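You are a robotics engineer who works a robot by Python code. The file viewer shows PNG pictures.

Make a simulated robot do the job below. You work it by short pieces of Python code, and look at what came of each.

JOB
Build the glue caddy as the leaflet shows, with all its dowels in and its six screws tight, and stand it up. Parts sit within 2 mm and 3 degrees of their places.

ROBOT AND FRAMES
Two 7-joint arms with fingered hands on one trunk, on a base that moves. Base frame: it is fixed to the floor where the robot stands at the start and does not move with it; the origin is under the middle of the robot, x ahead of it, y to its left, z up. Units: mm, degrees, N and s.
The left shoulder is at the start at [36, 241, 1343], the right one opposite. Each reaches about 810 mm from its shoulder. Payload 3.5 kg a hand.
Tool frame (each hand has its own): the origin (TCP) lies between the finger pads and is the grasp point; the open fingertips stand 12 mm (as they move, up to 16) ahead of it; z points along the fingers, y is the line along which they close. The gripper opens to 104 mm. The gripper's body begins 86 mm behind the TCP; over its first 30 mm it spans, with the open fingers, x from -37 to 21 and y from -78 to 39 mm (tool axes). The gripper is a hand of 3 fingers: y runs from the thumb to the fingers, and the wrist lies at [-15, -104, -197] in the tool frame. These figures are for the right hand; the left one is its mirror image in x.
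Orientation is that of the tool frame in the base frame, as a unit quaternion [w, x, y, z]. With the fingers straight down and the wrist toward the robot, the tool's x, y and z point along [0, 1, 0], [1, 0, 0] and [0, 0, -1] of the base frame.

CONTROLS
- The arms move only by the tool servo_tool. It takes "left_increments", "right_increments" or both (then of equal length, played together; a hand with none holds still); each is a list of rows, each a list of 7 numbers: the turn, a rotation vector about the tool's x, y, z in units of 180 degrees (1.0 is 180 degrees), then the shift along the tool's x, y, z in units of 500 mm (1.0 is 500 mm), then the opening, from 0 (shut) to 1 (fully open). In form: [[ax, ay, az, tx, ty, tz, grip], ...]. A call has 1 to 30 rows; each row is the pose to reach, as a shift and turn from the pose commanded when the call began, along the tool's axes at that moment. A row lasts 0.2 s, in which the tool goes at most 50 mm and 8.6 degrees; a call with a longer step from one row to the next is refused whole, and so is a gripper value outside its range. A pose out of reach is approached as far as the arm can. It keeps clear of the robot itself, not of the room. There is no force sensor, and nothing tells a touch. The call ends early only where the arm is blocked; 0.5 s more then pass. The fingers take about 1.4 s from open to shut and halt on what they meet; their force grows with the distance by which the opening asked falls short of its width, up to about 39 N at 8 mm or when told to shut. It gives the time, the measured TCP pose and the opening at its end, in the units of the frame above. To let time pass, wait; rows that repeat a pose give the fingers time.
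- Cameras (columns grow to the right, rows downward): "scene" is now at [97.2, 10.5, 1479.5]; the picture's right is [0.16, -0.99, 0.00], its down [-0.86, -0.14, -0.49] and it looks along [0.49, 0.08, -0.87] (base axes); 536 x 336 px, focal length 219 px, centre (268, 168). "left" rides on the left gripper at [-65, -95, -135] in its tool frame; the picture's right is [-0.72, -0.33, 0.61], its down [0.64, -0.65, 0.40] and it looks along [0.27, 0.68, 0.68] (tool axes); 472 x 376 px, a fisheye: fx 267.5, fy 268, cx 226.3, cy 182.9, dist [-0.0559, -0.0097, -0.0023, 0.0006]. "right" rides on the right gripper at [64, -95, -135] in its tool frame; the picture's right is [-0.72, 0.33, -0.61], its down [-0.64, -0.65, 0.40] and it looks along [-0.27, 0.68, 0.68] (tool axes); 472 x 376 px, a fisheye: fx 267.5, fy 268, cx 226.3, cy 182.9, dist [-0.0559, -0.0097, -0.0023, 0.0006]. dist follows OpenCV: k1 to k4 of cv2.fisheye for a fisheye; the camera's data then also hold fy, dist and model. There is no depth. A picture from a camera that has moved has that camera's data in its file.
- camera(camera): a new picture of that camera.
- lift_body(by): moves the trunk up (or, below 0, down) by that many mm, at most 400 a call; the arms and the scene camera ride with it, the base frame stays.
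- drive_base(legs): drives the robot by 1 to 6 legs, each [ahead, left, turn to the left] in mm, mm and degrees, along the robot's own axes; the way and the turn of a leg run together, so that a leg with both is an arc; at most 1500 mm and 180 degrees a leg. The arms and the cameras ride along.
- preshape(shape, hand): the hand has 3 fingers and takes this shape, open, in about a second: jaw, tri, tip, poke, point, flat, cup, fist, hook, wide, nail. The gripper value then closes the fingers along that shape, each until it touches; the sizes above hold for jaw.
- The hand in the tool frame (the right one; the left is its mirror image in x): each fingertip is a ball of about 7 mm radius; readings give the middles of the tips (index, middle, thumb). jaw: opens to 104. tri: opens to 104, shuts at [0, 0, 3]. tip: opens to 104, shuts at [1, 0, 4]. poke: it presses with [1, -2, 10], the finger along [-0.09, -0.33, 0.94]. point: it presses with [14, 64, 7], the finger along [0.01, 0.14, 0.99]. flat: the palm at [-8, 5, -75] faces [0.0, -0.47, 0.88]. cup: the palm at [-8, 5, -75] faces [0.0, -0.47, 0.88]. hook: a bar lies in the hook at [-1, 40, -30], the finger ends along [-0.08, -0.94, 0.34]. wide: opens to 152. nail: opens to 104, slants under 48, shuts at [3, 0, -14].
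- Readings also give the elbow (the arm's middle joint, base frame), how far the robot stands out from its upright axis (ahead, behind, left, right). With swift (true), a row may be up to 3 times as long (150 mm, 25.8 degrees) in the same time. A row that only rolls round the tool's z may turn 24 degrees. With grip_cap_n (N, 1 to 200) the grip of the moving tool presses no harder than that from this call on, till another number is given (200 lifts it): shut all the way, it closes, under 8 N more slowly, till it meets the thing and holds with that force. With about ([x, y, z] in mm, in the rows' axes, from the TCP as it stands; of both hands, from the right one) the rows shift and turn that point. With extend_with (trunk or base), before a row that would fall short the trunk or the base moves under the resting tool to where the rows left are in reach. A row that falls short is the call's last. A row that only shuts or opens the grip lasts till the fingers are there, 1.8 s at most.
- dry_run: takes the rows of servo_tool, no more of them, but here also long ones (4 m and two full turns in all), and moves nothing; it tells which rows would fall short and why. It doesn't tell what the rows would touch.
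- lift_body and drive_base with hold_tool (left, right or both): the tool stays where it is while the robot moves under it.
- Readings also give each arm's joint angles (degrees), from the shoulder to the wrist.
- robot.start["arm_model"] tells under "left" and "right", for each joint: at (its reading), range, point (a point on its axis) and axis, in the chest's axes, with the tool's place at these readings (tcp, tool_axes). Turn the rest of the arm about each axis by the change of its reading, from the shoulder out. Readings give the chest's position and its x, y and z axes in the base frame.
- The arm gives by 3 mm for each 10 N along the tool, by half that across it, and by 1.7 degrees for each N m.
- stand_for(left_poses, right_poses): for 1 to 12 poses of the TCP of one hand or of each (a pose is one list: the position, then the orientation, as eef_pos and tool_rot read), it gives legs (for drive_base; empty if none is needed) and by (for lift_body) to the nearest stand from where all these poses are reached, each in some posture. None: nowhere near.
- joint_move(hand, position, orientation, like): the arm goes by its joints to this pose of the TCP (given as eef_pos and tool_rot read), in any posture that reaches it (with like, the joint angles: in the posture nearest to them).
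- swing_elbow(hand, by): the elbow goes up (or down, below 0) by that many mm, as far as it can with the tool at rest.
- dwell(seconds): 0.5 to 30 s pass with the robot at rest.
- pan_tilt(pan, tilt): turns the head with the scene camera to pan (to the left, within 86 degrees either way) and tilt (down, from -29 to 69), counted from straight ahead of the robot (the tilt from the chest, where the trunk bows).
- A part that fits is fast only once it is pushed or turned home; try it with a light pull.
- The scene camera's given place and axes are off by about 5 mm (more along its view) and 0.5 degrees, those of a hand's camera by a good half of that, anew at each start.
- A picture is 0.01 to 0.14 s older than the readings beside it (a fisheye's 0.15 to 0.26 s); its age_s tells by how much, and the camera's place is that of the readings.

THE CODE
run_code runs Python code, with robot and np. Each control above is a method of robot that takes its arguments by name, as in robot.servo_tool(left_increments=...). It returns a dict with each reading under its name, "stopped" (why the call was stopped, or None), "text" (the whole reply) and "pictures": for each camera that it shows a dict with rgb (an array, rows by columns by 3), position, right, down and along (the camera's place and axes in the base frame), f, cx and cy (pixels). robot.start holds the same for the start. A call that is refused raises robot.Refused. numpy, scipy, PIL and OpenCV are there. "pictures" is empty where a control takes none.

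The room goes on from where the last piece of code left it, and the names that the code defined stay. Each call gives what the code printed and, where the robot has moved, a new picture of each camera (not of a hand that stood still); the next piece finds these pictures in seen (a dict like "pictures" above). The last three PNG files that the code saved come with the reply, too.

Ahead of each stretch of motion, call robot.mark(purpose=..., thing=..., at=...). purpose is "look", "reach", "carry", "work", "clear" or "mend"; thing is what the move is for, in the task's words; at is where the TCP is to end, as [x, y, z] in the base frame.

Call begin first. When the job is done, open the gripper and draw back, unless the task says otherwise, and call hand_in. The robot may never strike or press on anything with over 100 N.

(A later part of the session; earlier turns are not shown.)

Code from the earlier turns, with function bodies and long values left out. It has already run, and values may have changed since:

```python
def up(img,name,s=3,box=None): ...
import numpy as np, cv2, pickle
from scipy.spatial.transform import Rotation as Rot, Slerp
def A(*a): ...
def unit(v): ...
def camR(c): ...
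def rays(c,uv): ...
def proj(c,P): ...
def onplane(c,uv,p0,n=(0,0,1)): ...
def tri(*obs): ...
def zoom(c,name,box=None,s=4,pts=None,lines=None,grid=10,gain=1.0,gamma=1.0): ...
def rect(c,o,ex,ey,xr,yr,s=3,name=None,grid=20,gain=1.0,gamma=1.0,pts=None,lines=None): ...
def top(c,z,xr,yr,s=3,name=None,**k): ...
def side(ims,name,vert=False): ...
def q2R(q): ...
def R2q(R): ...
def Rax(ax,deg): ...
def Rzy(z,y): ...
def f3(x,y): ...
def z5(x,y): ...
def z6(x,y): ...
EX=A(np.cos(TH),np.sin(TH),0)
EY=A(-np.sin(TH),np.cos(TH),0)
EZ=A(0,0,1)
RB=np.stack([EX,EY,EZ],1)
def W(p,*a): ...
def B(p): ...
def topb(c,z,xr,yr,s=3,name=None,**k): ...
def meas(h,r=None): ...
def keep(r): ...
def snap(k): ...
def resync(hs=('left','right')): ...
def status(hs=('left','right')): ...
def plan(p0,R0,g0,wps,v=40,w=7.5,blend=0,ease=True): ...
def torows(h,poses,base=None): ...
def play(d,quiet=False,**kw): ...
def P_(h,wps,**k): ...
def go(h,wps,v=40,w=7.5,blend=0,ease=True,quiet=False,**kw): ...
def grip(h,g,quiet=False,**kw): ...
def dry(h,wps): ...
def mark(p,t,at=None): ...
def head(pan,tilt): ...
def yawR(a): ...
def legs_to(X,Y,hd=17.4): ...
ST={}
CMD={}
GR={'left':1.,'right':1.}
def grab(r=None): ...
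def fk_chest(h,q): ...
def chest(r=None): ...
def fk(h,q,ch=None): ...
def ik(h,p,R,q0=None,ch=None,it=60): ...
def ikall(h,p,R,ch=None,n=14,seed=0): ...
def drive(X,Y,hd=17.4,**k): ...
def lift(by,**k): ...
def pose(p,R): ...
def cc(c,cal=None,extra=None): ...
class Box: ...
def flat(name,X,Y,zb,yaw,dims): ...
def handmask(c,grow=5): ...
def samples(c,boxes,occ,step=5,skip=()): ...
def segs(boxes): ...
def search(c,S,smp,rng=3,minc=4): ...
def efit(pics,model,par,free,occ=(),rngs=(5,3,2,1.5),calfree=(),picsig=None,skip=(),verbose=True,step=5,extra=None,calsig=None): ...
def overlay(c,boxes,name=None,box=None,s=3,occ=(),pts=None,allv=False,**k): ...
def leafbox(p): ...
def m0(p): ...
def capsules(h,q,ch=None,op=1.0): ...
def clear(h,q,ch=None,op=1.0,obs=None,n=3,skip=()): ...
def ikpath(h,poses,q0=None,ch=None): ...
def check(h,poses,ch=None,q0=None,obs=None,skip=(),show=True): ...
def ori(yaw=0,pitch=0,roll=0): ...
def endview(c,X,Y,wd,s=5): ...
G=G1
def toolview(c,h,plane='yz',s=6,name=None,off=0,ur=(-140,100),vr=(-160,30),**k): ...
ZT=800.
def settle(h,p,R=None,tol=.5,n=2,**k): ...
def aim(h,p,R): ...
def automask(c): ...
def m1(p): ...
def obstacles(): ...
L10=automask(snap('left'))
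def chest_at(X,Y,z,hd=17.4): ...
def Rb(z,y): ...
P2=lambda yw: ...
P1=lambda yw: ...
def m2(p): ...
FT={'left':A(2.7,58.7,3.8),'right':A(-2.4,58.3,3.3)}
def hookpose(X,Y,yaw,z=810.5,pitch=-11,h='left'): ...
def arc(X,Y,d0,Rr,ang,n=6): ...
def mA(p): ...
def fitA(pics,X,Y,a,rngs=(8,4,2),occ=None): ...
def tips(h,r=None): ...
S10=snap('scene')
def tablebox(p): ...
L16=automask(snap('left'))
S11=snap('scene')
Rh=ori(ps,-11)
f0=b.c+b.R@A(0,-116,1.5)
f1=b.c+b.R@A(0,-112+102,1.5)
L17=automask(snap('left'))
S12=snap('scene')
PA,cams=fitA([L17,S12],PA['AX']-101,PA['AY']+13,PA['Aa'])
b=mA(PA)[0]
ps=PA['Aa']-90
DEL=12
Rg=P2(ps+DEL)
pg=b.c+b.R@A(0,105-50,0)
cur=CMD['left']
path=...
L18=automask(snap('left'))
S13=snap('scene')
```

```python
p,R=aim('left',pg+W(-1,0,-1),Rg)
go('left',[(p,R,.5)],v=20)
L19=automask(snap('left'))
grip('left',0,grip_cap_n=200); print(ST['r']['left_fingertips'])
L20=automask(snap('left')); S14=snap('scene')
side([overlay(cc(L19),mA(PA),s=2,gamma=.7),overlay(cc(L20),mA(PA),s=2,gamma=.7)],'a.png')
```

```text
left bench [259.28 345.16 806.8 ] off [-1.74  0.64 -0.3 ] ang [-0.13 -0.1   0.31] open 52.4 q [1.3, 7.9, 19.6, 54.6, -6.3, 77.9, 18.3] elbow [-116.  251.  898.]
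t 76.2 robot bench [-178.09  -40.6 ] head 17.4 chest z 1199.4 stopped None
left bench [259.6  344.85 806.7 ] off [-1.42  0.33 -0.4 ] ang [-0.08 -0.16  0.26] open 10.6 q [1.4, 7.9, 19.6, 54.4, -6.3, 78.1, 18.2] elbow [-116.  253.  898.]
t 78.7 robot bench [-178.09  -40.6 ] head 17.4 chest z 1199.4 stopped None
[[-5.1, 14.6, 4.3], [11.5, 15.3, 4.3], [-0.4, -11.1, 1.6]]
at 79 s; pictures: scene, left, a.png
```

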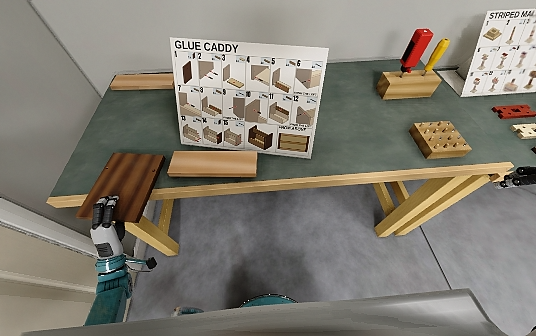

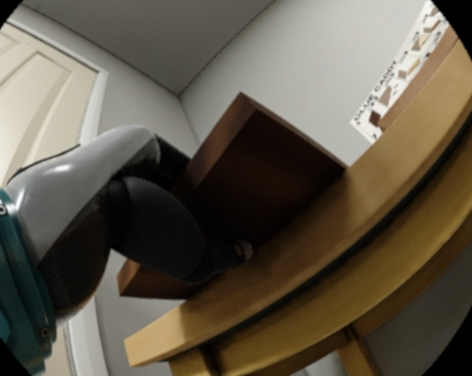

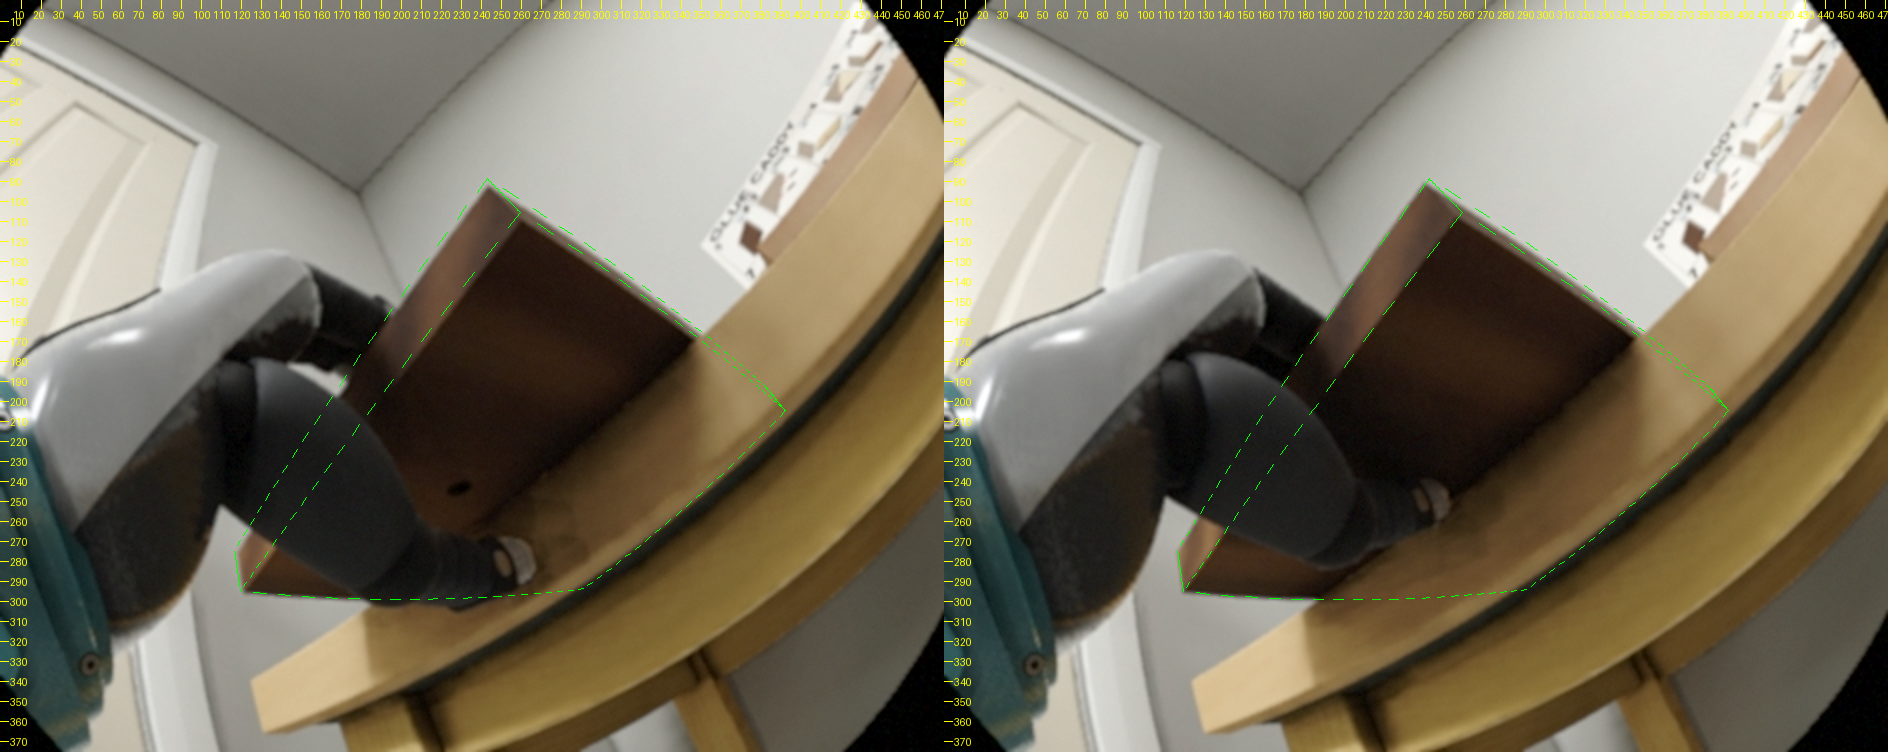

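```python
def rel(h,c,R,use='cmd'):
    p,Rh=CMD[h] if use=='cmd' else meas(h); return (R.T@(p-c),R.T@Rh)      # hand in the part's frame
def hand_for(T,c,R): return (c+R@T[0],R@T[1])
def part_from(T,p,Rh): R=Rh@T[1].T; return p-R@T[0],R
b=mA(PA)[0]; b.c[2]=808.5
TA=rel('left',b.c,b.R,'meas'); print(TA[0])
offL=CMD['left'][0]-meas('left')[0]
piv=b.c+b.R@A(0,-105,-9); wax=b.R[:,0]
wps=[]
for a in (10,25,40,55,70):
    Q=Rax(wax,a); c=piv+Q@(b.c-piv)+A(0,0,2+a*.12); p,R=hand_for(TA,c,Q@b.R); wps.append((p+offL,R,0))
Rv=np.stack([EY,EZ,EX],1)
wps.append(hand_for(TA,W(345,330,968),Rv)+(0,))
print([B(w[0]) for w in wps])
dry('left',wps); check('left',P_('left',wps))
mark('carry','side panel',wps[-1][0])
go('left',wps[:2],v=20,w=5); print(ST['r']['left_fingertips'])
L21=automask(snap('left')); S15=snap('scene')
c,R=part_from(TA,*meas('left')); bb=Box('A',c,R,(160,210,18))
side([overlay(cc(L21),[bb],s=2,gamma=.7),overlay(cc(S15),[bb],box=(20,100,220,280),s=4)],'a.png')
```

```text
[ 0.27 53.79 -1.8 ]
[array([264.65, 343.97, 837.76]), array([278.75, 341.86, 878.53]), array([302.34, 338.32, 914.28]), array([333.82, 333.6 , 942.7 ]), array([371.04, 328.02, 961.98]), array([ 343.2 ,  330.27, 1021.79])]
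every row is in reach
left fingertips at the last pose, as now bent (base frame): [[243.0, 418.0, 1017.0], [238.0, 434.0, 1020.0], [217.0, 415.0, 1020.0]]
left ik err 0.1 0.0 q end [ 51.  55. -25. 114.  43. -96.  26.] elbow [  36.  440. 1082.] [(40, 'thumb', 'table'), (58, 'fing', 'table'), (84, 'palm', 'table'), (115, 'elbow', 'doorhandle')]
left bench [279.51 342.17 878.8 ] off [0.77 0.31 0.27] ang [-0.08 -0.02 -0.3 ] open 9.8 q [-18.7, 16.6, 15.0, 105.6, -1.2, 20.7, 17.7] elbow [-212.  295.  927.]
t 80.4 robot bench [-178.09  -40.6 ] head 17.4 chest z 1199.5 stopped None
[[-6.2, 14.3, 4.0], [11.4, 15.0, 3.8], [-0.1, -11.8, 2.9]]
at 80 s; pictures: scene, left, a.png
```

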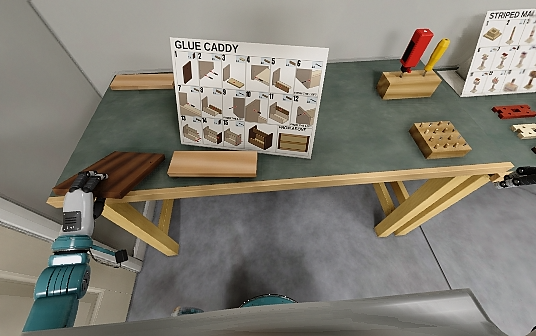

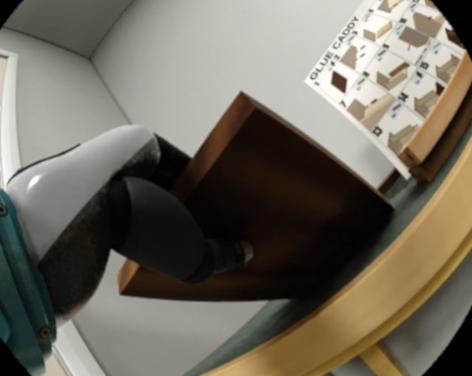

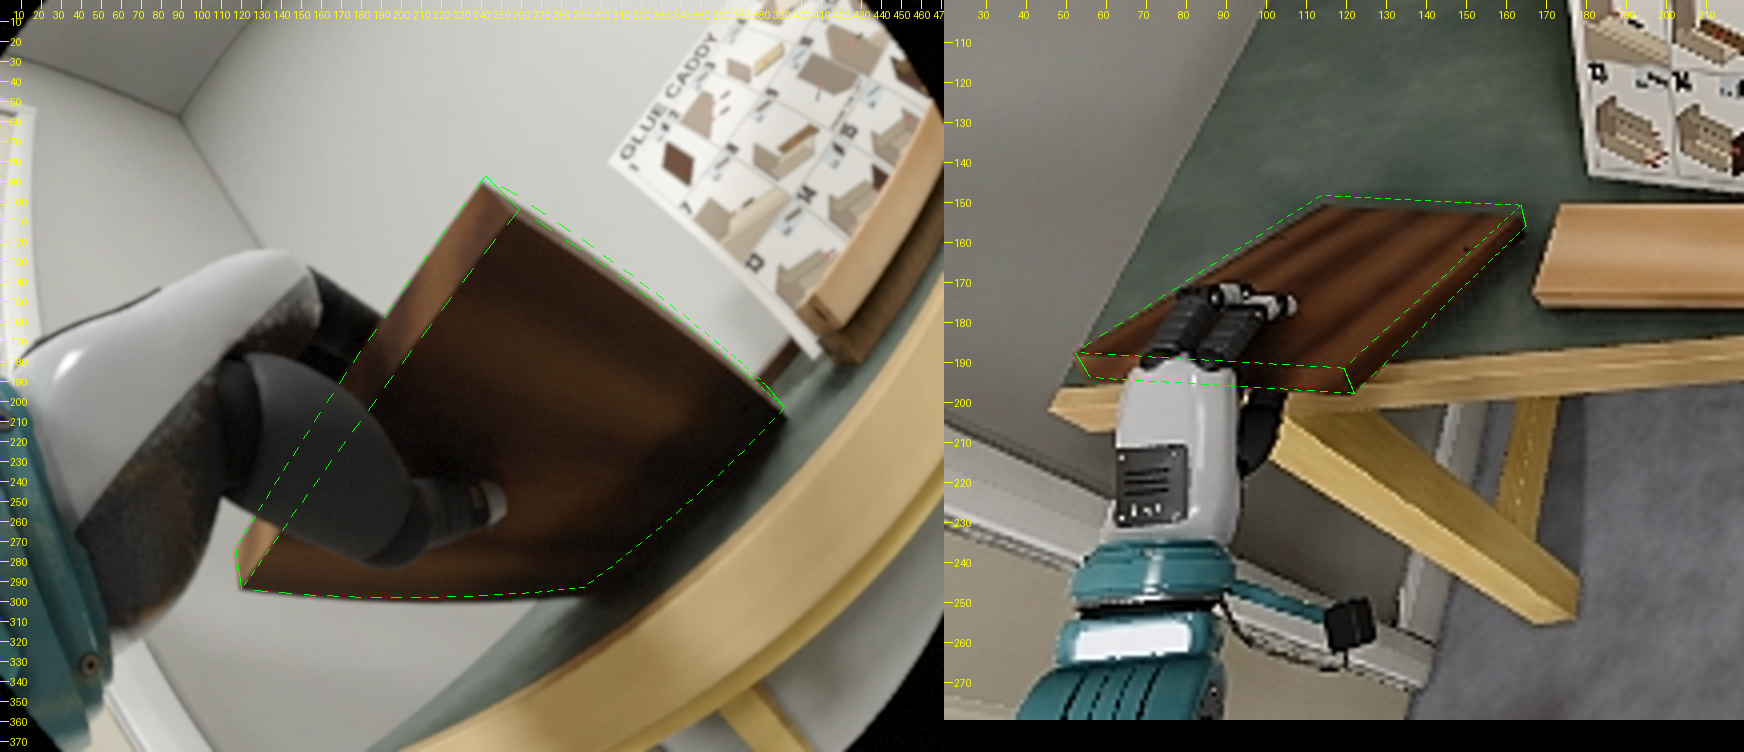

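```python
go('left',wps[2:],v=30,w=6.5,blend=10); print(ST['r']['left_fingertips'])
L22=automask(snap('left')); S16=snap('scene')
def fitheld(pics,c,R,dims,sig=(6,6),rngs=(6,3,1.5),occ=(),name='A',picsig=(.7,.08),verbose=True,skip=()):
    def mm(p): return [Box(name,c+R@A(p['x'],p['y'],p['z']),R@Rot.from_rotvec(np.radians([p['a'],p['b'],p['c']])).as_matrix(),dims)]
    pp,_,cams=efit(pics,mm,dict(x=0,y=0,z=0,a=0,b=0,c=0),dict(x=sig[0],y=sig[0],z=sig[0],a=sig[1],b=sig[1],c=sig[1]),rngs=rngs,occ=occ,picsig=picsig,verbose=verbose,skip=skip)
    return mm(pp)[0],cams
c,R=part_from(TA,*meas('left'))
bb,cams=fitheld([L22,S16],c,R,(160,210,18))
side([overlay(cams[0],[bb],s=2,gamma=.7),overlay(cams[1],[bb],box=(0,60,220,280),s=3.4)],'a.png')
TA=rel('left',bb.c,bb.R,'meas')
# set-down: inner face up, top edge to the robot
def flatR(psi): Q=Rax(EZ,psi); return np.stack([Q@-EY,Q@-EX,-EZ],1)
print(np.linalg.det(flatR(0)),np.linalg.det(Rv))
Rf=flatR(6); cf=W(312,-455,809)
pf=hand_for(TA,cf,Rf); print(B(pf[0]),B(pf[1].T))
```

```text
left bench [ 341.59  330.58 1023.1 ] off [-1.61  0.31  1.31] ang [ 0.04 -0.16 -0.06] open 9.8 q [48.2, 49.9, -18.3, 114.4, 39.6, -100.0, 21.6] elbow [  43.  426. 1061.]
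t 83.3 robot bench [-178.09  -40.6 ] head 17.4 chest z 1199.5 stopped None
[[-6.2, 14.3, 4.0], [12.4, 15.4, 4.3], [-0.2, -10.9, 2.0]]
x=1.78(0.66) y=0.05(0.67) z=-2.37(0.68) a=2.79(0.11) b=1.30(0.15) c=0.31(0.10)
resid [(43, 135, 0.12), (44, 87, 0.12)]
1.0000000000000002 1.0000000000000002
[ 258.45 -459.42  811.07] [[-0.1  -0.99 -0.01]
 [-0.05  0.02 -1.  ]
 [ 0.99 -0.1  -0.05]]
at 83 s; pictures: scene, left, a.png
```

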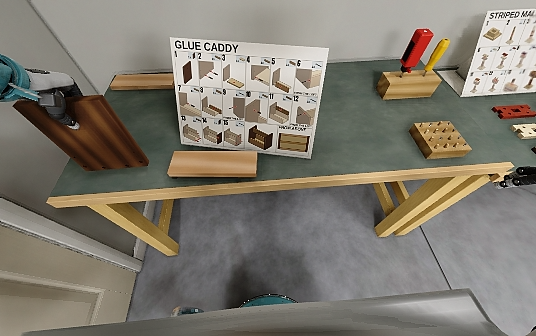

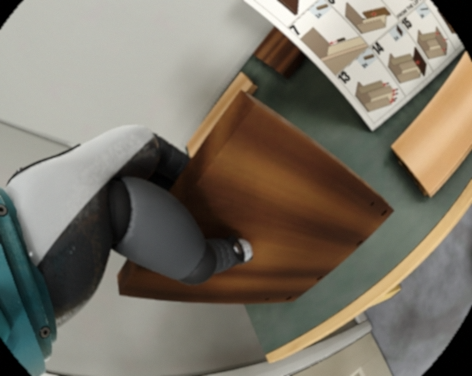

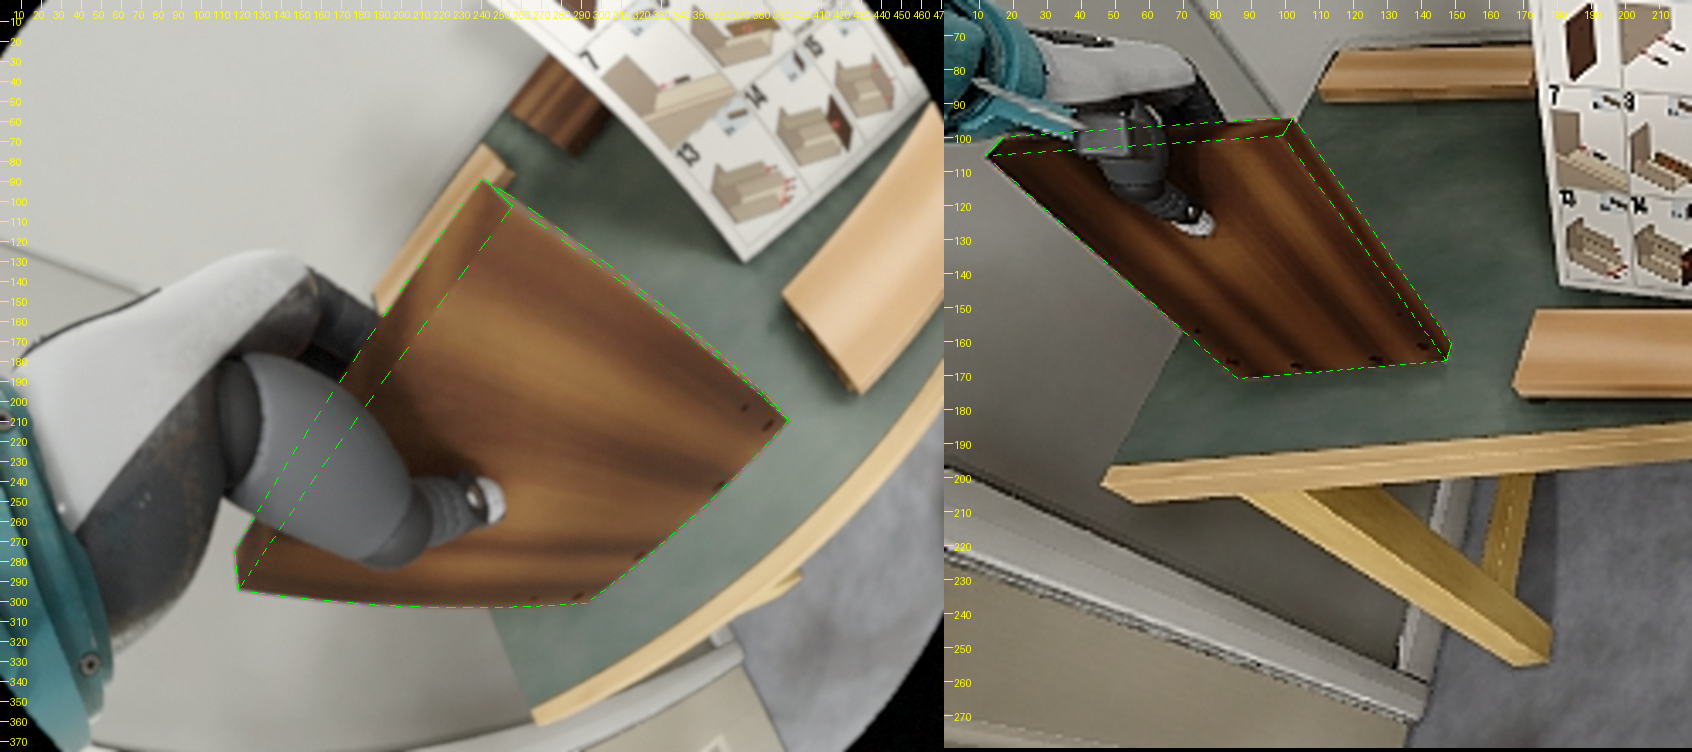

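```python
def panelpose(tcp,beta,phi,psi=0):
    R=Rax(EZ,psi)@Rax(EY,-beta)@Rax(EZ,phi)@Rv
    return (W(*tcp),R@TA[1],0)
flip=[panelpose((335,-300,1020),5,10),panelpose((300,-420,1010),28,60),panelpose((285,-450,985),48,120,3),panelpose((280,-457,925),60,165,6),panelpose((268,-459,870),72,180,6)]
for Yr in (-430,-520):
    ch=chest_at(-180,Yr,1199); p0=CMD['left'][0]+W(0,Yr+40,0)
    ps=plan(p0,CMD['left'][1],0,flip+[pf+(0,)])
    res=ikpath('left',ps,ch=ch); print(Yr,np.array([np.r_[r[0],r[1]] for r in res[::4]]).round())
    check('left',ps,ch)
    print('panel clearance',min((min(o.dist(part_from(TA,p,R)[0]+np.array([[x,y,0] for x in(-80,80) for y in(-105,105)])@part_from(TA,p,R)[1].T).min() for p,R,g in ps[:-6])-9,o.name) for o in obstacles()))
mark('carry','side panel',pf[0])
drive(-180,-470)
dry('left',flip+[pf+(0,)])
```

```text
-430 [[  50.   47.  -21.  115.   37. -102.   24.    0.]
 [  66.   32.  -50.  120.   26. -114.   53.    0.]
 [  98.   19.  -92.  113.   46. -114.  109.    0.]
 [ 111.   -4. -108.   97.   69. -114.  151.    0.]
 [ 109.  -12. -107.   82.   79. -114.  171.   11.]
 [ 105.  -22. -110.   43.   89. -114.  171.   64.]
 [  25.  -22.  -43.  104.  -40. -114.  161.   36.]
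 [  20.  -22.  -34.  113.  -27. -114.  171.   30.]
 [  -8.  -22.  -26.  118.  -18.  -69.  171.   25.]]
left ik err 80.1 24.5 q end [-17. -22. -23. 108. -19. -39. 171.] elbow [-202. -313.  935.] [(44, 'thumb', 'table'), (48, 'fing', 'table'), (88, 'palm', 'table'), (96, 'fing', 'leaf')]
panel clearance (np.float64(12.468207067258163), 'table')
-520 [[  49.   47.  -21.  116.   36. -102.   25.    0.]
 [  67.   37.  -54.  123.   25. -114.   63.    0.]
 [ 106.   24. -103.  119.   52. -114.  131.    0.]
 [ 113.    6. -111.  107.   73. -114.  170.    0.]
 [ 104.   10.  -99.   95.   74. -114.  171.   33.]
 [  46.   17.  -52.  119.   10. -114.  171.   65.]
 [  18.  -22.  -30.  117.  -41. -114.  159.   21.]
 [   8.  -22.  -22.  124.  -25. -104.  171.   12.]
 [ -18.  -22.  -17.  117.  -19.  -46.  171.    7.]]
left ik err 64.7 28.0 q end [-19. -22. -16. 115. -19. -42. 171.] elbow [-212. -400.  937.] [(44, 'thumb', 'table'), (48, 'fing', 'table'), (90, 'palm', 'table'), (95, 'fing', 'leaf')]
panel clearance (np.float64(12.463039980309532), 'table')
left bench [ 340.11 -103.86 1023.2 ] off [0. 0. 0.] ang [0. 0. 0.] open 10.2 q [48.2, 49.9, -18.3, 114.4, 39.5, -99.9, 21.6] elbow [  38.   -7. 1061.]
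right bench [  87.84 -979.39  950.6 ] off [0. 0. 0.] ang [0. 0. 0.] open 103.4 q [-30.6, 36.4, 66.0, 129.3, 71.3, -86.0, -11.3] elbow [-247. -910. 1010.]
t 86.2 robot bench [-182.01 -476.47] head 17.4 chest z 1199.3 stopped None
left hand would fall short: row 5, 6, 7, 8, 9 (row 5: joint 6, 7 at its end (1 is at the shoulder); short by 10.0 mm and 15.0 degrees; another posture of the arm reaches the last pose; with extend_with the robot looks for a place from which the rows are in reach)
left fingertips at the last pose, as now bent (base frame): [[387.0, -355.0, 798.0], [390.0, -371.0, 798.0], [387.0, -360.0, 823.0]]
at 86 s; pictures: scene, right, left
```

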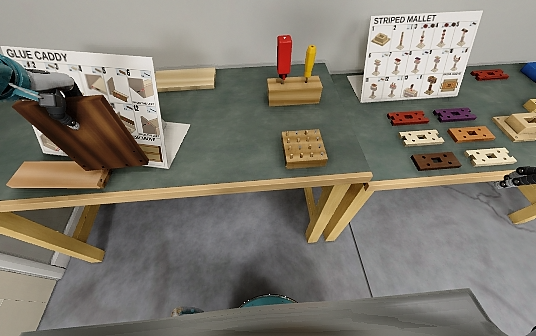

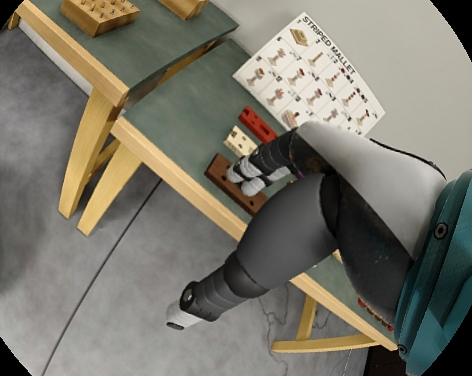

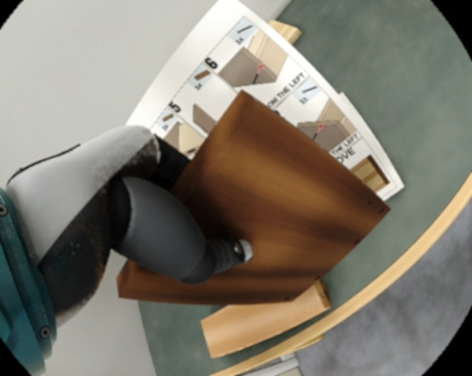

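```python
for m,q in ikall('left',*pf,n=24)[:8]: print(round(m),q.round(),B(fk('left',q)[2][3]).round())
cands={
'neg':[panelpose((345,-290,1020),0,-35),panelpose((340,-400,1000),10,-85),panelpose((310,-445,970),35,-130,3),panelpose((285,-457,925),58,-170,6),panelpose((268,-459,870),72,-180,6)],
'neg2':[panelpose((335,-290,1020),10,-25),panelpose((300,-400,1000),35,-60),panelpose((280,-445,970),55,-110,3),panelpose((275,-457,925),65,-165,6),panelpose((268,-459,870),72,-180,6)],
'neg3':[panelpose((345,-290,1020),-10,-45),panelpose((360,-400,1000),-15,-100),panelpose((340,-445,980),10,-150,3),panelpose((290,-457,930),50,-180,6),panelpose((268,-459,870),72,-180,6)]}
for k,fl in cands.items():
    print(k); ps=P_('left',fl+[pf+(0,)]); res=ikpath('left',ps); print(np.array([np.r_[r[0],r[1]] for r in res[::5]]).round()); check('left',ps)
    dry('left',fl+[pf+(0,)])
```

```text
34 [  20.   11.  -68.  106.  -29.  -78. -115.] [ -37. -197.  906.]
34 [  20.   11.  -67.  106.  -29.  -77. -115.] [ -38. -197.  905.]
32 [  16.    9.  -63.  106.  -31.  -75. -119.] [ -57. -206.  900.]
31 [  13.    8.  -59.  106.  -33.  -73. -123.] [ -73. -215.  897.]
29 [  10.    6.  -56.  106.  -35.  -71. -126.] [ -86. -223.  895.]
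27 [ 46.  15. -95. 106. -13. -88. -90.] [  70. -179.  961.]
26 [   6.    3.  -51.  106.  -37.  -68. -131.] [-106. -238.  894.]
21 [   0.   -2.  -45.  106.  -39.  -63. -138.] [-133. -261.  896.]
neg
[[  49.   48.  -20.  115.   40.  -99.   21.    0.]
 [  55.   34.  -32.  117.   46.  -92.    4.    0.]
 [  57.   29.  -37.  110.   61.  -81.  -28.    0.]
 [  60.   27.  -46.  109.   65.  -79.  -59.    0.]
 [  64.   24.  -60.  113.   59.  -83.  -80.    0.]
 [  67.   19.  -82.  116.   37.  -91.  -90.    0.]
 [  57.   13. -107.  106.   -6.  -89.  -78.    0.]]
left ik err 0.1 0.0 q end [  57.   13. -107.  106.   -6.  -89.  -78.] elbow [ 108. -188.  994.] [(44, 'thumb', 'table'), (48, 'fing', 'table'), (90, 'palm', 'table'), (94, 'fing', 'leaf')]
every row is in reach
left fingertips at the last pose, as now bent (base frame): [[387.0, -355.0, 798.0], [390.0, -371.0, 798.0], [387.0, -360.0, 823.0]]
neg2
[[  48.   49.  -20.  117.   39.  -99.   22.    0.]
 [  49.   36.  -36.  130.   27.  -90.   18.    0.]
 [  43.   37.  -51.  137.   11.  -68.    2.    0.]
 [  53.   39.  -66.  135.   15.  -60.  -24.    0.]
 [  68.   35.  -81.  130.   28.  -65.  -51.    0.]
 [  80.   23.  -93.  122.   40.  -80.  -72.    0.]
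 [  69.    9. -118.  107.    6.  -89.  -66.    0.]]
left ik err 0.1 0.0 q end [  68.    9. -119.  106.    3.  -90.  -65.] elbow [ 143. -211. 1037.] [(44, 'thumb', 'table'), (48, 'fing', 'table'), (90, 'palm', 'table'), (102, 'fing', 'leaf')]
every row is in reach
left fingertips at the last pose, as now bent (base frame): [[387.0, -355.0, 798.0], [390.0, -371.0, 798.0], [387.0, -360.0, 823.0]]
neg3
[[  49.   49.  -19.  114.   41. -100.   20.    0.]
 [  58.   35.  -28.  108.   56.  -98.    0.    0.]
 [  64.   23.  -32.   88.   73.  -95.  -32.    0.]
 [  72.   11.  -37.   63.   83. -102.  -69.    0.]
 [  73.    7.  -43.   64.   83. -106.  -99.    0.]
 [  68.   12.  -57.   94.   67. -103. -104.    0.]
 [  60.   17.  -83.  115.   25.  -95.  -95.    0.]]
left ik err 0.1 0.0 q end [  51.   15. -101.  106.  -10.  -89.  -84.] elbow [  89. -182.  977.] [(44, 'thumb', 'table'), (48, 'fing', 'table'), (90, 'fing', 'leaf'), (90, 'palm', 'table')]
every row is in reach
left fingertips at the last pose, as now bent (base frame): [[387.0, -355.0, 798.0], [390.0, -371.0, 798.0], [387.0, -360.0, 823.0]]
at 86 s; pictures: scene
```

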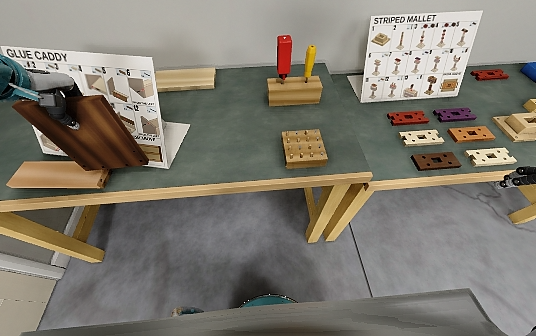

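```python
def boxpts(b,n=5):
    return np.concatenate([p+np.linspace(0,1,n)[:,None]*(q-p) for p,q,_,_ in b.edges()])
def partclear(T,poses,dims,obs=None,n=3):
    out={}
    for ps in poses:
        Pp=boxpts(Box('x',*part_from(T,ps[0],ps[1]),dims),7)
        for o in (obs or obstacles()): out[o.name]=min(out.get(o.name,999),int(o.dist(Pp).min()))
    return sorted((v,k) for k,v in out.items())[:n]
fl=cands['neg'][:-1]+[panelpose((266,-459,866),73,-180,6)]
ps=P_('left',fl,blend=20); print(partclear(TA,ps,(160,210,18)))
go('left',fl,blend=20,v=35,w=6.5); print(ST['r']['left_fingertips'])
L23=automask(snap('left')); S17=snap('scene')
c,R=part_from(TA,*meas('left'))
bb,cams=fitheld([L23,S17],c,R,(160,210,18),rngs=(10,5,2))
side([overlay(cams[0],[bb],s=2,gamma=.7),overlay(cams[1],[bb],box=(120,100,340,280),s=4)],'a.png')
print(B(bb.c),boxpts(bb)[:,2].min())
```

```text
[(0, 'leaf'), (0, 'table'), (27, 'block')]
left bench [ 266.78 -458.88  865.1 ] off [ 0.78  0.12 -0.9 ] ang [-0.07 -0.    0.25] open 9.5 q [64.6, 16.7, -92.7, 115.5, 22.6, -92.0, -87.0] elbow [ 135. -174. 1032.]
t 93.7 robot bench [-182.04 -476.89] head 17.4 chest z 1199.3 stopped None
[[-4.6, 13.4, 3.8], [11.7, 14.2, 4.1], [-0.2, -10.9, 2.0]]
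x=-2.07(0.64) y=-1.49(0.71) z=2.48(0.69) a=-3.92(0.12) b=0.46(0.15) c=-1.03(0.10)
resid [(45, 145, 0.24), (46, 44, 0.16)]
[ 317.84 -452.43  844.6 ] 798.4551863775887
at 94 s; pictures: scene, left, a.png
```

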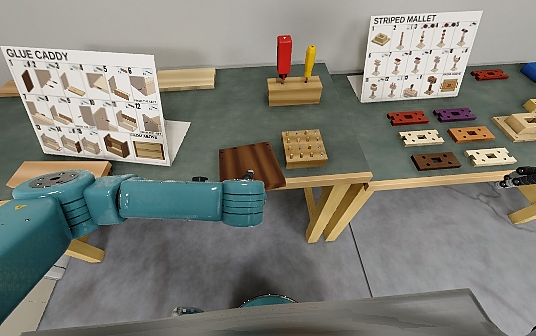

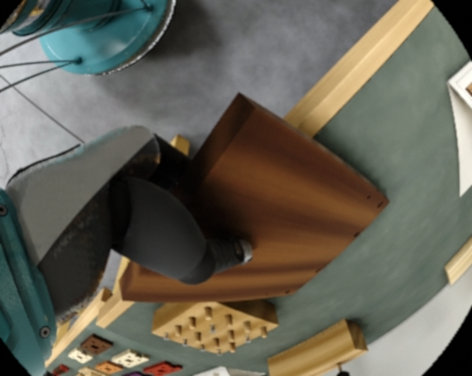

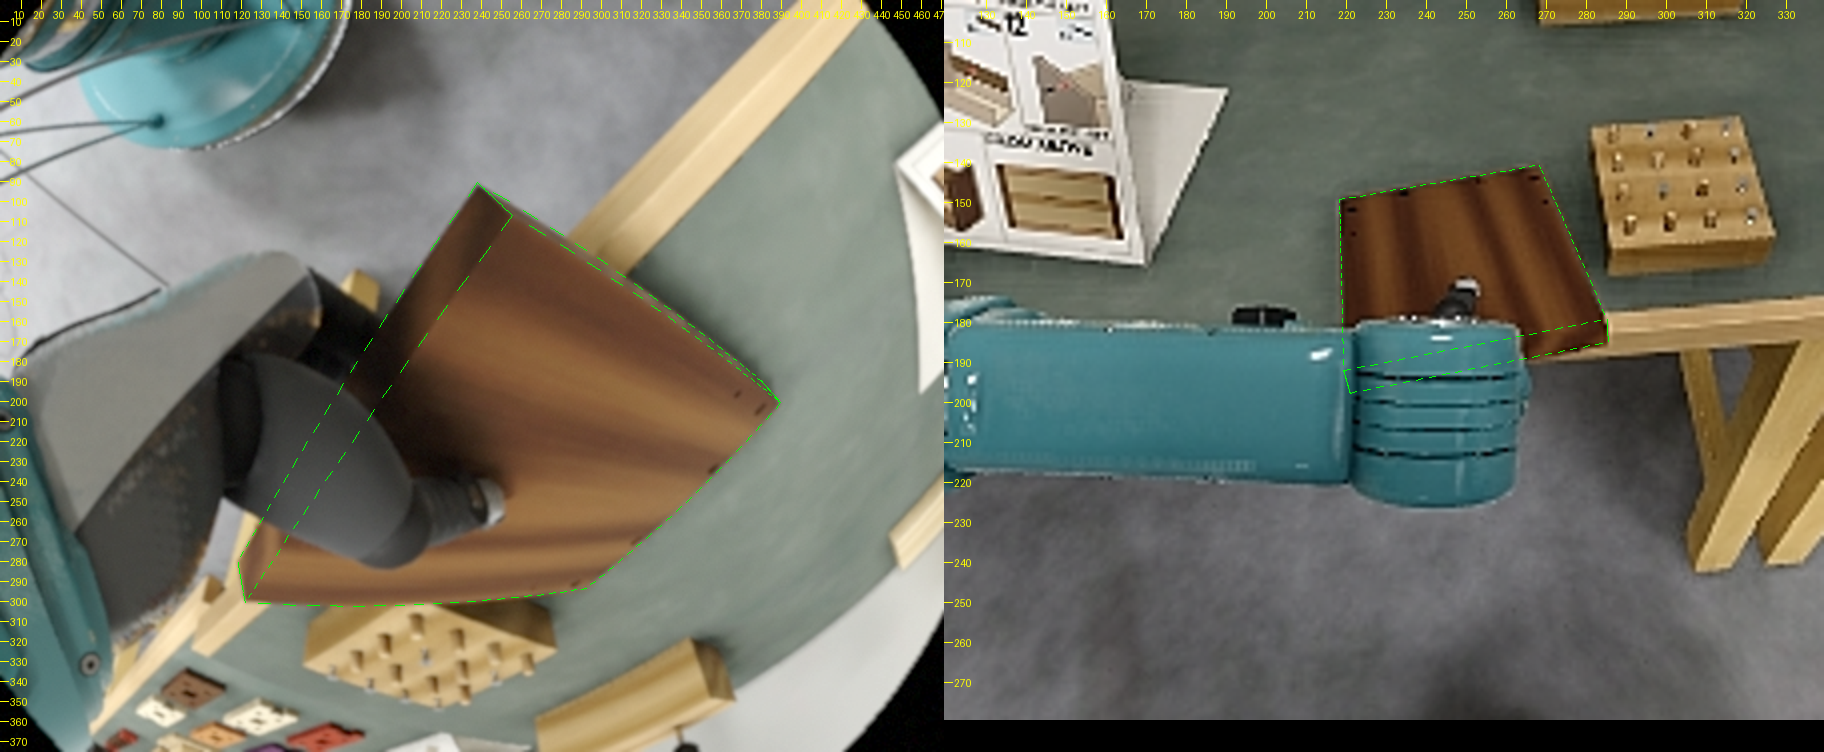

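```python
def m3(p): return [b for b in m0(p) if b.name in('leaf','block','rack')]
S17['masks']=[[(0,175),(265,178),(265,228),(0,336)]]
pp,_,cams=efit([S17],m3,G,dict(lX=10,lY=10,lyaw=3,kX=10,kY=10,ka=3,cX=10,cY=10),rngs=(4,2),occ=[bb])
print({k:round(G[k],2) for k in('lX','lY','lyaw','kX','kY','ka','cX','cY')})
for i,p_ in enumerate(ps):
    Pp=boxpts(Box('x',*part_from(TA,p_[0],p_[1]),(160,210,18)),9); print(i,int(leafbox(G).dist(Pp).min()),int(Pp[:,2].min()),end=' | ')
overlay(cams[0],m3(G),'a.png',box=(0,20,350,200),s=4.5)
```

```text
lX=409.34(0.45) lY=-8.16(0.35) lyaw=-12.39(0.10) kX=385.36(0.58) kY=-622.65(0.62) ka=-0.21(0.82) cX=648.78(0.80) cY=-631.79(0.84)
resid [(46, 206, 0.13)]
{'lX': np.float64(405.66), 'lY': np.float64(-4.1), 'lyaw': np.float64(-13.69), 'kX': np.float64(385.41), 'kY': np.float64(-622.64), 'ka': np.float64(0.11), 'cX': np.float64(649.0), 'cY': np.float64(-631.27)}
0 42 863 | 1 43 863 | 2 31 862 | 3 12 862 | 4 0 861 | 5 12 858 | 6 30 854 | 7 49 849 | 8 71 845 | 9 94 840 | 10 118 836 | 11 142 832 | 12 162 826 | 13 177 819 | 14 184 813 | 15 180 808 | 16 176 805 | 17 175 802 | 18 175 801 | 19 169 800 | 20 161 801 | 21 156 803 | 22 152 806 | 23 150 811 | 24 150 817 | 25 150 816 | 26 151 811 | 27 152 809 | 28 152 809 |
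at 94 s; pictures: a.png
```

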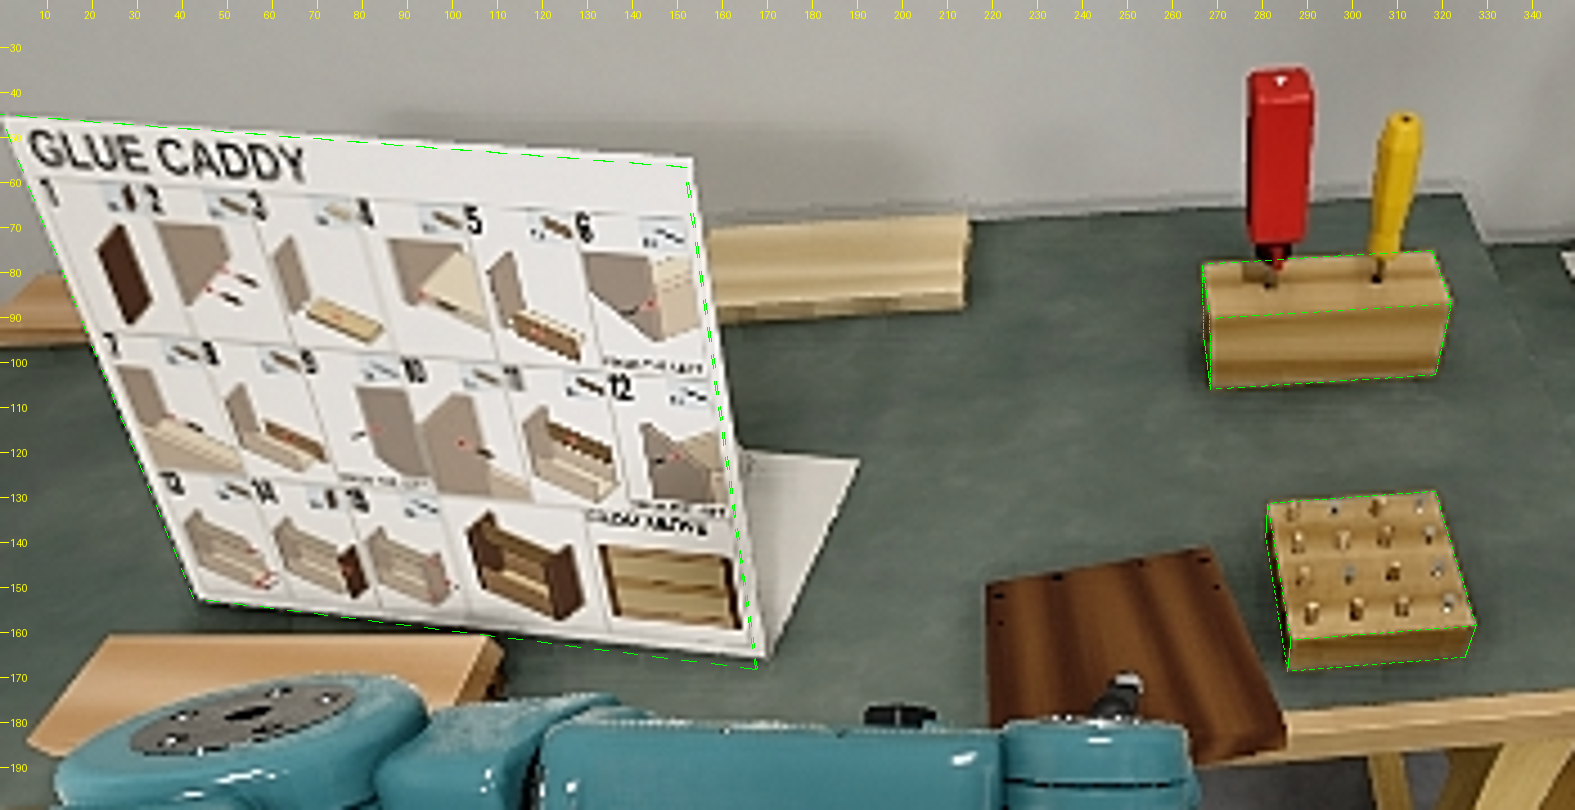

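```python
G.update(lX=409.5,lY=-8.5,lyaw=-12.2)
def safe(h,wps,T=None,dims=None,mn=8,skip=(),extra=(),blend=0,pskip=None,**k):
    ps=P_(h,wps,blend=blend); obs=[o for o in obstacles() if o.name not in skip]+list(extra)
    res=ikpath(h,ps); worst={}
    for (q,ep,ea),p_ in zip(res,ps):
        for d,a,b in clear(h,q,None,p_[2],obs,n=4): worst[(a,b)]=min(d,worst.get((a,b),999))
    w=sorted((v,)+k_ for k_,v in worst.items())[:3]; print('arm',w,'ik',round(max(r[1] for r in res),1))
    assert w[0][0]>=mn,'arm clearance'
    if T is not None:
        pc=partclear(T,ps,dims,[o for o in obs if o.name not in (pskip or ())]); print('part',pc); assert pc[0][0]>=mn,'part clearance'
    rows=plan(*CMD[h],GR[h],wps,v=100,w=20,ease=False,blend=blend)[:30]
    t=robot.dry_run(**{h+'_increments':torows(h,rows)})['text']
    assert 'every row is in reach' in t,t
Rp=P1(-6); pp_=W(258,-459,810.5)
path=[(W(262,-459,838),Rax(EY,7)@Rp,0),(pp_,Rp,0)]
safe('left',path,skip=('table',))
go('left',path,v=14,w=4)
L24=automask(snap('left')); S18=snap('scene')
def mS(p): return [Box('A',W(p['AX'],p['AY'],ZT+9),flatR(p['Aa']),(160,210,18))]
pp,_,cams=efit([L24],mS,dict(AX=312,AY=-453,Aa=6),dict(AX=10,AY=10,Aa=5),rngs=(8,4,2),picsig=(1.5,.2),verbose=2)
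overlay(cams[0],mS(pp),'a.png',s=2.5)
```

```text
arm [(118, 'thumb', 'block'), (124, 'fing', 'block'), (147, 'palm', 'block')] ik 0.0
left bench [ 258.43 -460.45  811.5 ] off [ 0.43 -1.45  1.  ] ang [-0.2   0.16  0.08] open 9.6 q [56.7, 13.5, -108.4, 105.5, -9.2, -89.4, -75.9] elbow [ 107. -187.  990.]
t 95.6 robot bench [-182.04 -476.89] head 17.4 chest z 1199.3 stopped None
AX=314.83(1.51) AY=-450.13(1.61) Aa=7.54(0.21)
resid [(47, 135, 0.2)]
[[-0.76 -1.34  1.4   0.08  0.25  0.28]]
at 96 s; pictures: scene, left, a.png
```

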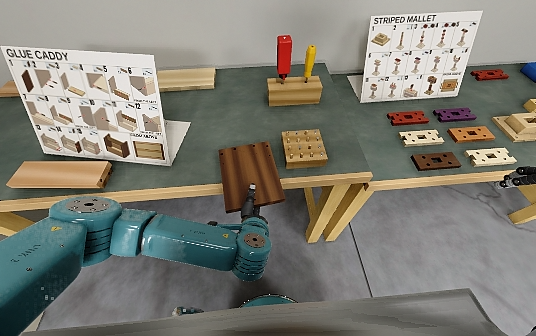

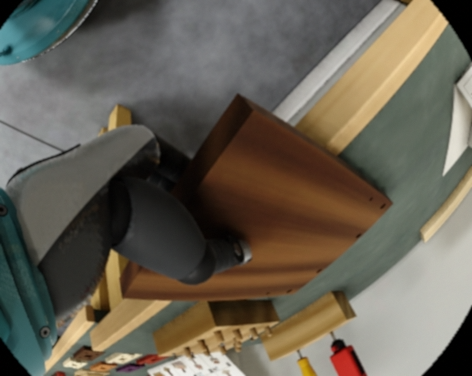

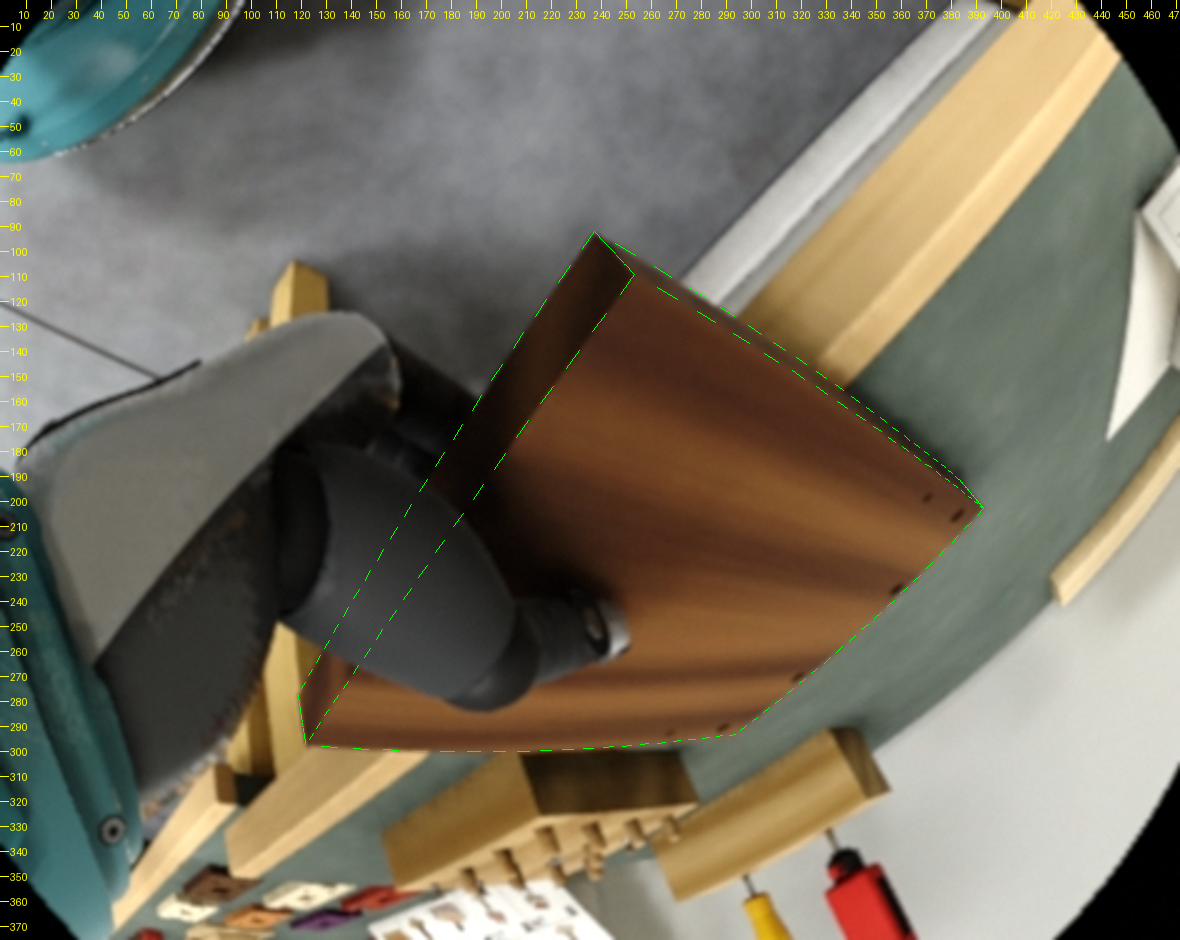

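```python
b=mS(pp)[0]; ps_=pp['Aa']; u=Rax(EZ,ps_)@EX
Rpush=ori(ps_-95.3)
def pushpose(d,z=810.5): return b.c*A(1,1,0)+u*(d-105-7)+A(0,0,z)-Rpush@A(5.5,0,3)
p0,R0_=CMD['left']
path=[(p0-R0_[:,2]*35,R0_,.5),(p0-R0_[:,2]*80+A(0,0,4),R0_,.55),(pushpose(-42,822),Rax(EZ,-35)@Rax(EY,45)@P1(0),.7),(pushpose(-20,812),Rpush,1),(pushpose(-4),Rpush,1),(pushpose(94),Rpush,1)]
print([B(w[0]) for w in path])
safe('left',path,skip=('table',))
for p_,R_,g_ in P_('left',path[:4]): print(int(b.dist(p_+np.array([[-6,7+52*g_,4],[11,7+52*g_,4],[0,-7-52*g_,3]])@R_.T).min()-7),end=' ')
mark('clear','side panel',path[1][0])
grip('left',.5,quiet=True)
go('left',path[:2],v=30,quiet=True)
S19=snap('scene')
pp,_,cams=efit([S19],mS,pp,dict(AX=5,AY=5,Aa=3),rngs=(2,1.5))
```

```text
[array([ 223.19, -455.34,  810.5 ]), array([ 178.44, -450.64,  814.5 ]), array([ 156.67, -470.56,  825.  ]), array([ 178.48, -467.68,  815.  ]), array([ 194.34, -465.58,  813.5 ]), array([ 291.49, -452.71,  813.5 ])]
arm [(35, 'fing', 'block'), (103, 'palm', 'block'), (126, 'wrist', 'leaf')] ik 0.0
Traceback (most recent call last):
  File "code49", line 8, in <module>
    safe('left',path,skip=('table',))
    ~~~~^^^^^^^^^^^^^^^^^^^^^^^^^^^^^
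  File "code48", line 14, in safe
    assert 'every row is in reach' in t,t
           ^^^^^^^^^^^^^^^^^^^^^^^^^^^^
AssertionError: left hand would fall short: row 1, 2, 3, 4, 5, 6, 7, 8, 9, 10, 11 (row 1: the arm would meet the robot's body; short by 20.0 mm and 1.0 degrees; another posture of the arm reaches the last pose; with extend_with the robot looks for a place from which the rows are in reach)
left fingertips at the last pose, as now bent (base frame): [[414.0, -359.0, 810.0], [429.0, -355.0, 810.0], [411.0, -334.0, 812.0]]
at 96 s; pictures: scene
```

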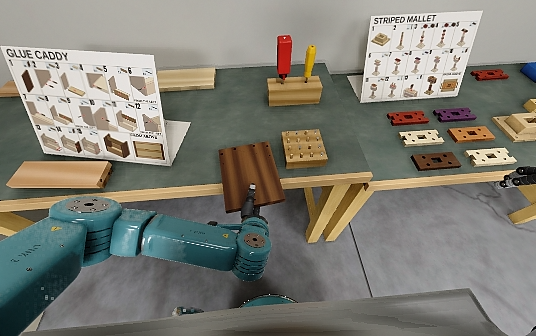

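```python
path=[(W(232,-448,810.5),P1(-22),.5),(W(186,-440,814),P1(-50),.55),(pushpose(-42,822),Rax(EZ,-72)@Rax(EY,45)@P1(0) if False else Slerp([0,1],Rot.from_matrix([P1(-50),Rpush]))(.5).as_matrix(),.7),(pushpose(-20,812),Rpush,1),(pushpose(-4),Rpush,1),(pushpose(94),Rpush,1)]
for p_,R_,g_ in P_('left',path[:4]): print(int(b.dist(p_+np.array([[-6,7+52*g_,4],[11,7+52*g_,4],[0,-7-52*g_,3],[0,10,-66],[20,10,-66],[-20,10,-66]])@R_.T).min()),end=' ')
safe('left',path,skip=('table',))
mark('clear','side panel',path[1][0])
grip('left',.5,quiet=True)
mark('work','side panel',path[-1][0])
go('left',path[:4],v=30,blend=8)
S19=snap('scene'); L25=automask(snap('left'))
pp,_,cams=efit([S19,L25],mS,pp,dict(AX=5,AY=5,Aa=3),rngs=(3,1.5),picsig=(1,.1))
overlay(cams[1],mS(pp),'a.png',s=2.5)
```

```text
2 14 22 22 21 22 27 31 36 40 40 40 40 40 40 40 40 37 33 29 25 22 20 19 20 22 24 26 26 arm [(35, 'fing', 'block'), (103, 'palm', 'block'), (126, 'wrist', 'leaf')] ik 0.0
left bench [ 177.03 -467.74  816.1 ] off [-1.45 -0.07  1.1 ] ang [-0.24 -0.08  0.05] open 103.6 q [48.9, 29.7, -69.4, 111.1, 60.3, -61.7, -18.8] elbow [  77. -104.  998.]
t 103.3 robot bench [-182.04 -476.89] head 17.4 chest z 1199.6 stopped None
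AX=312.07(1.03) AY=-451.94(1.06) Aa=6.71(0.40)
resid [(49, 45, 0.19), (50, 19, 0.46)]
at 103 s; pictures: scene, left, a.png
```

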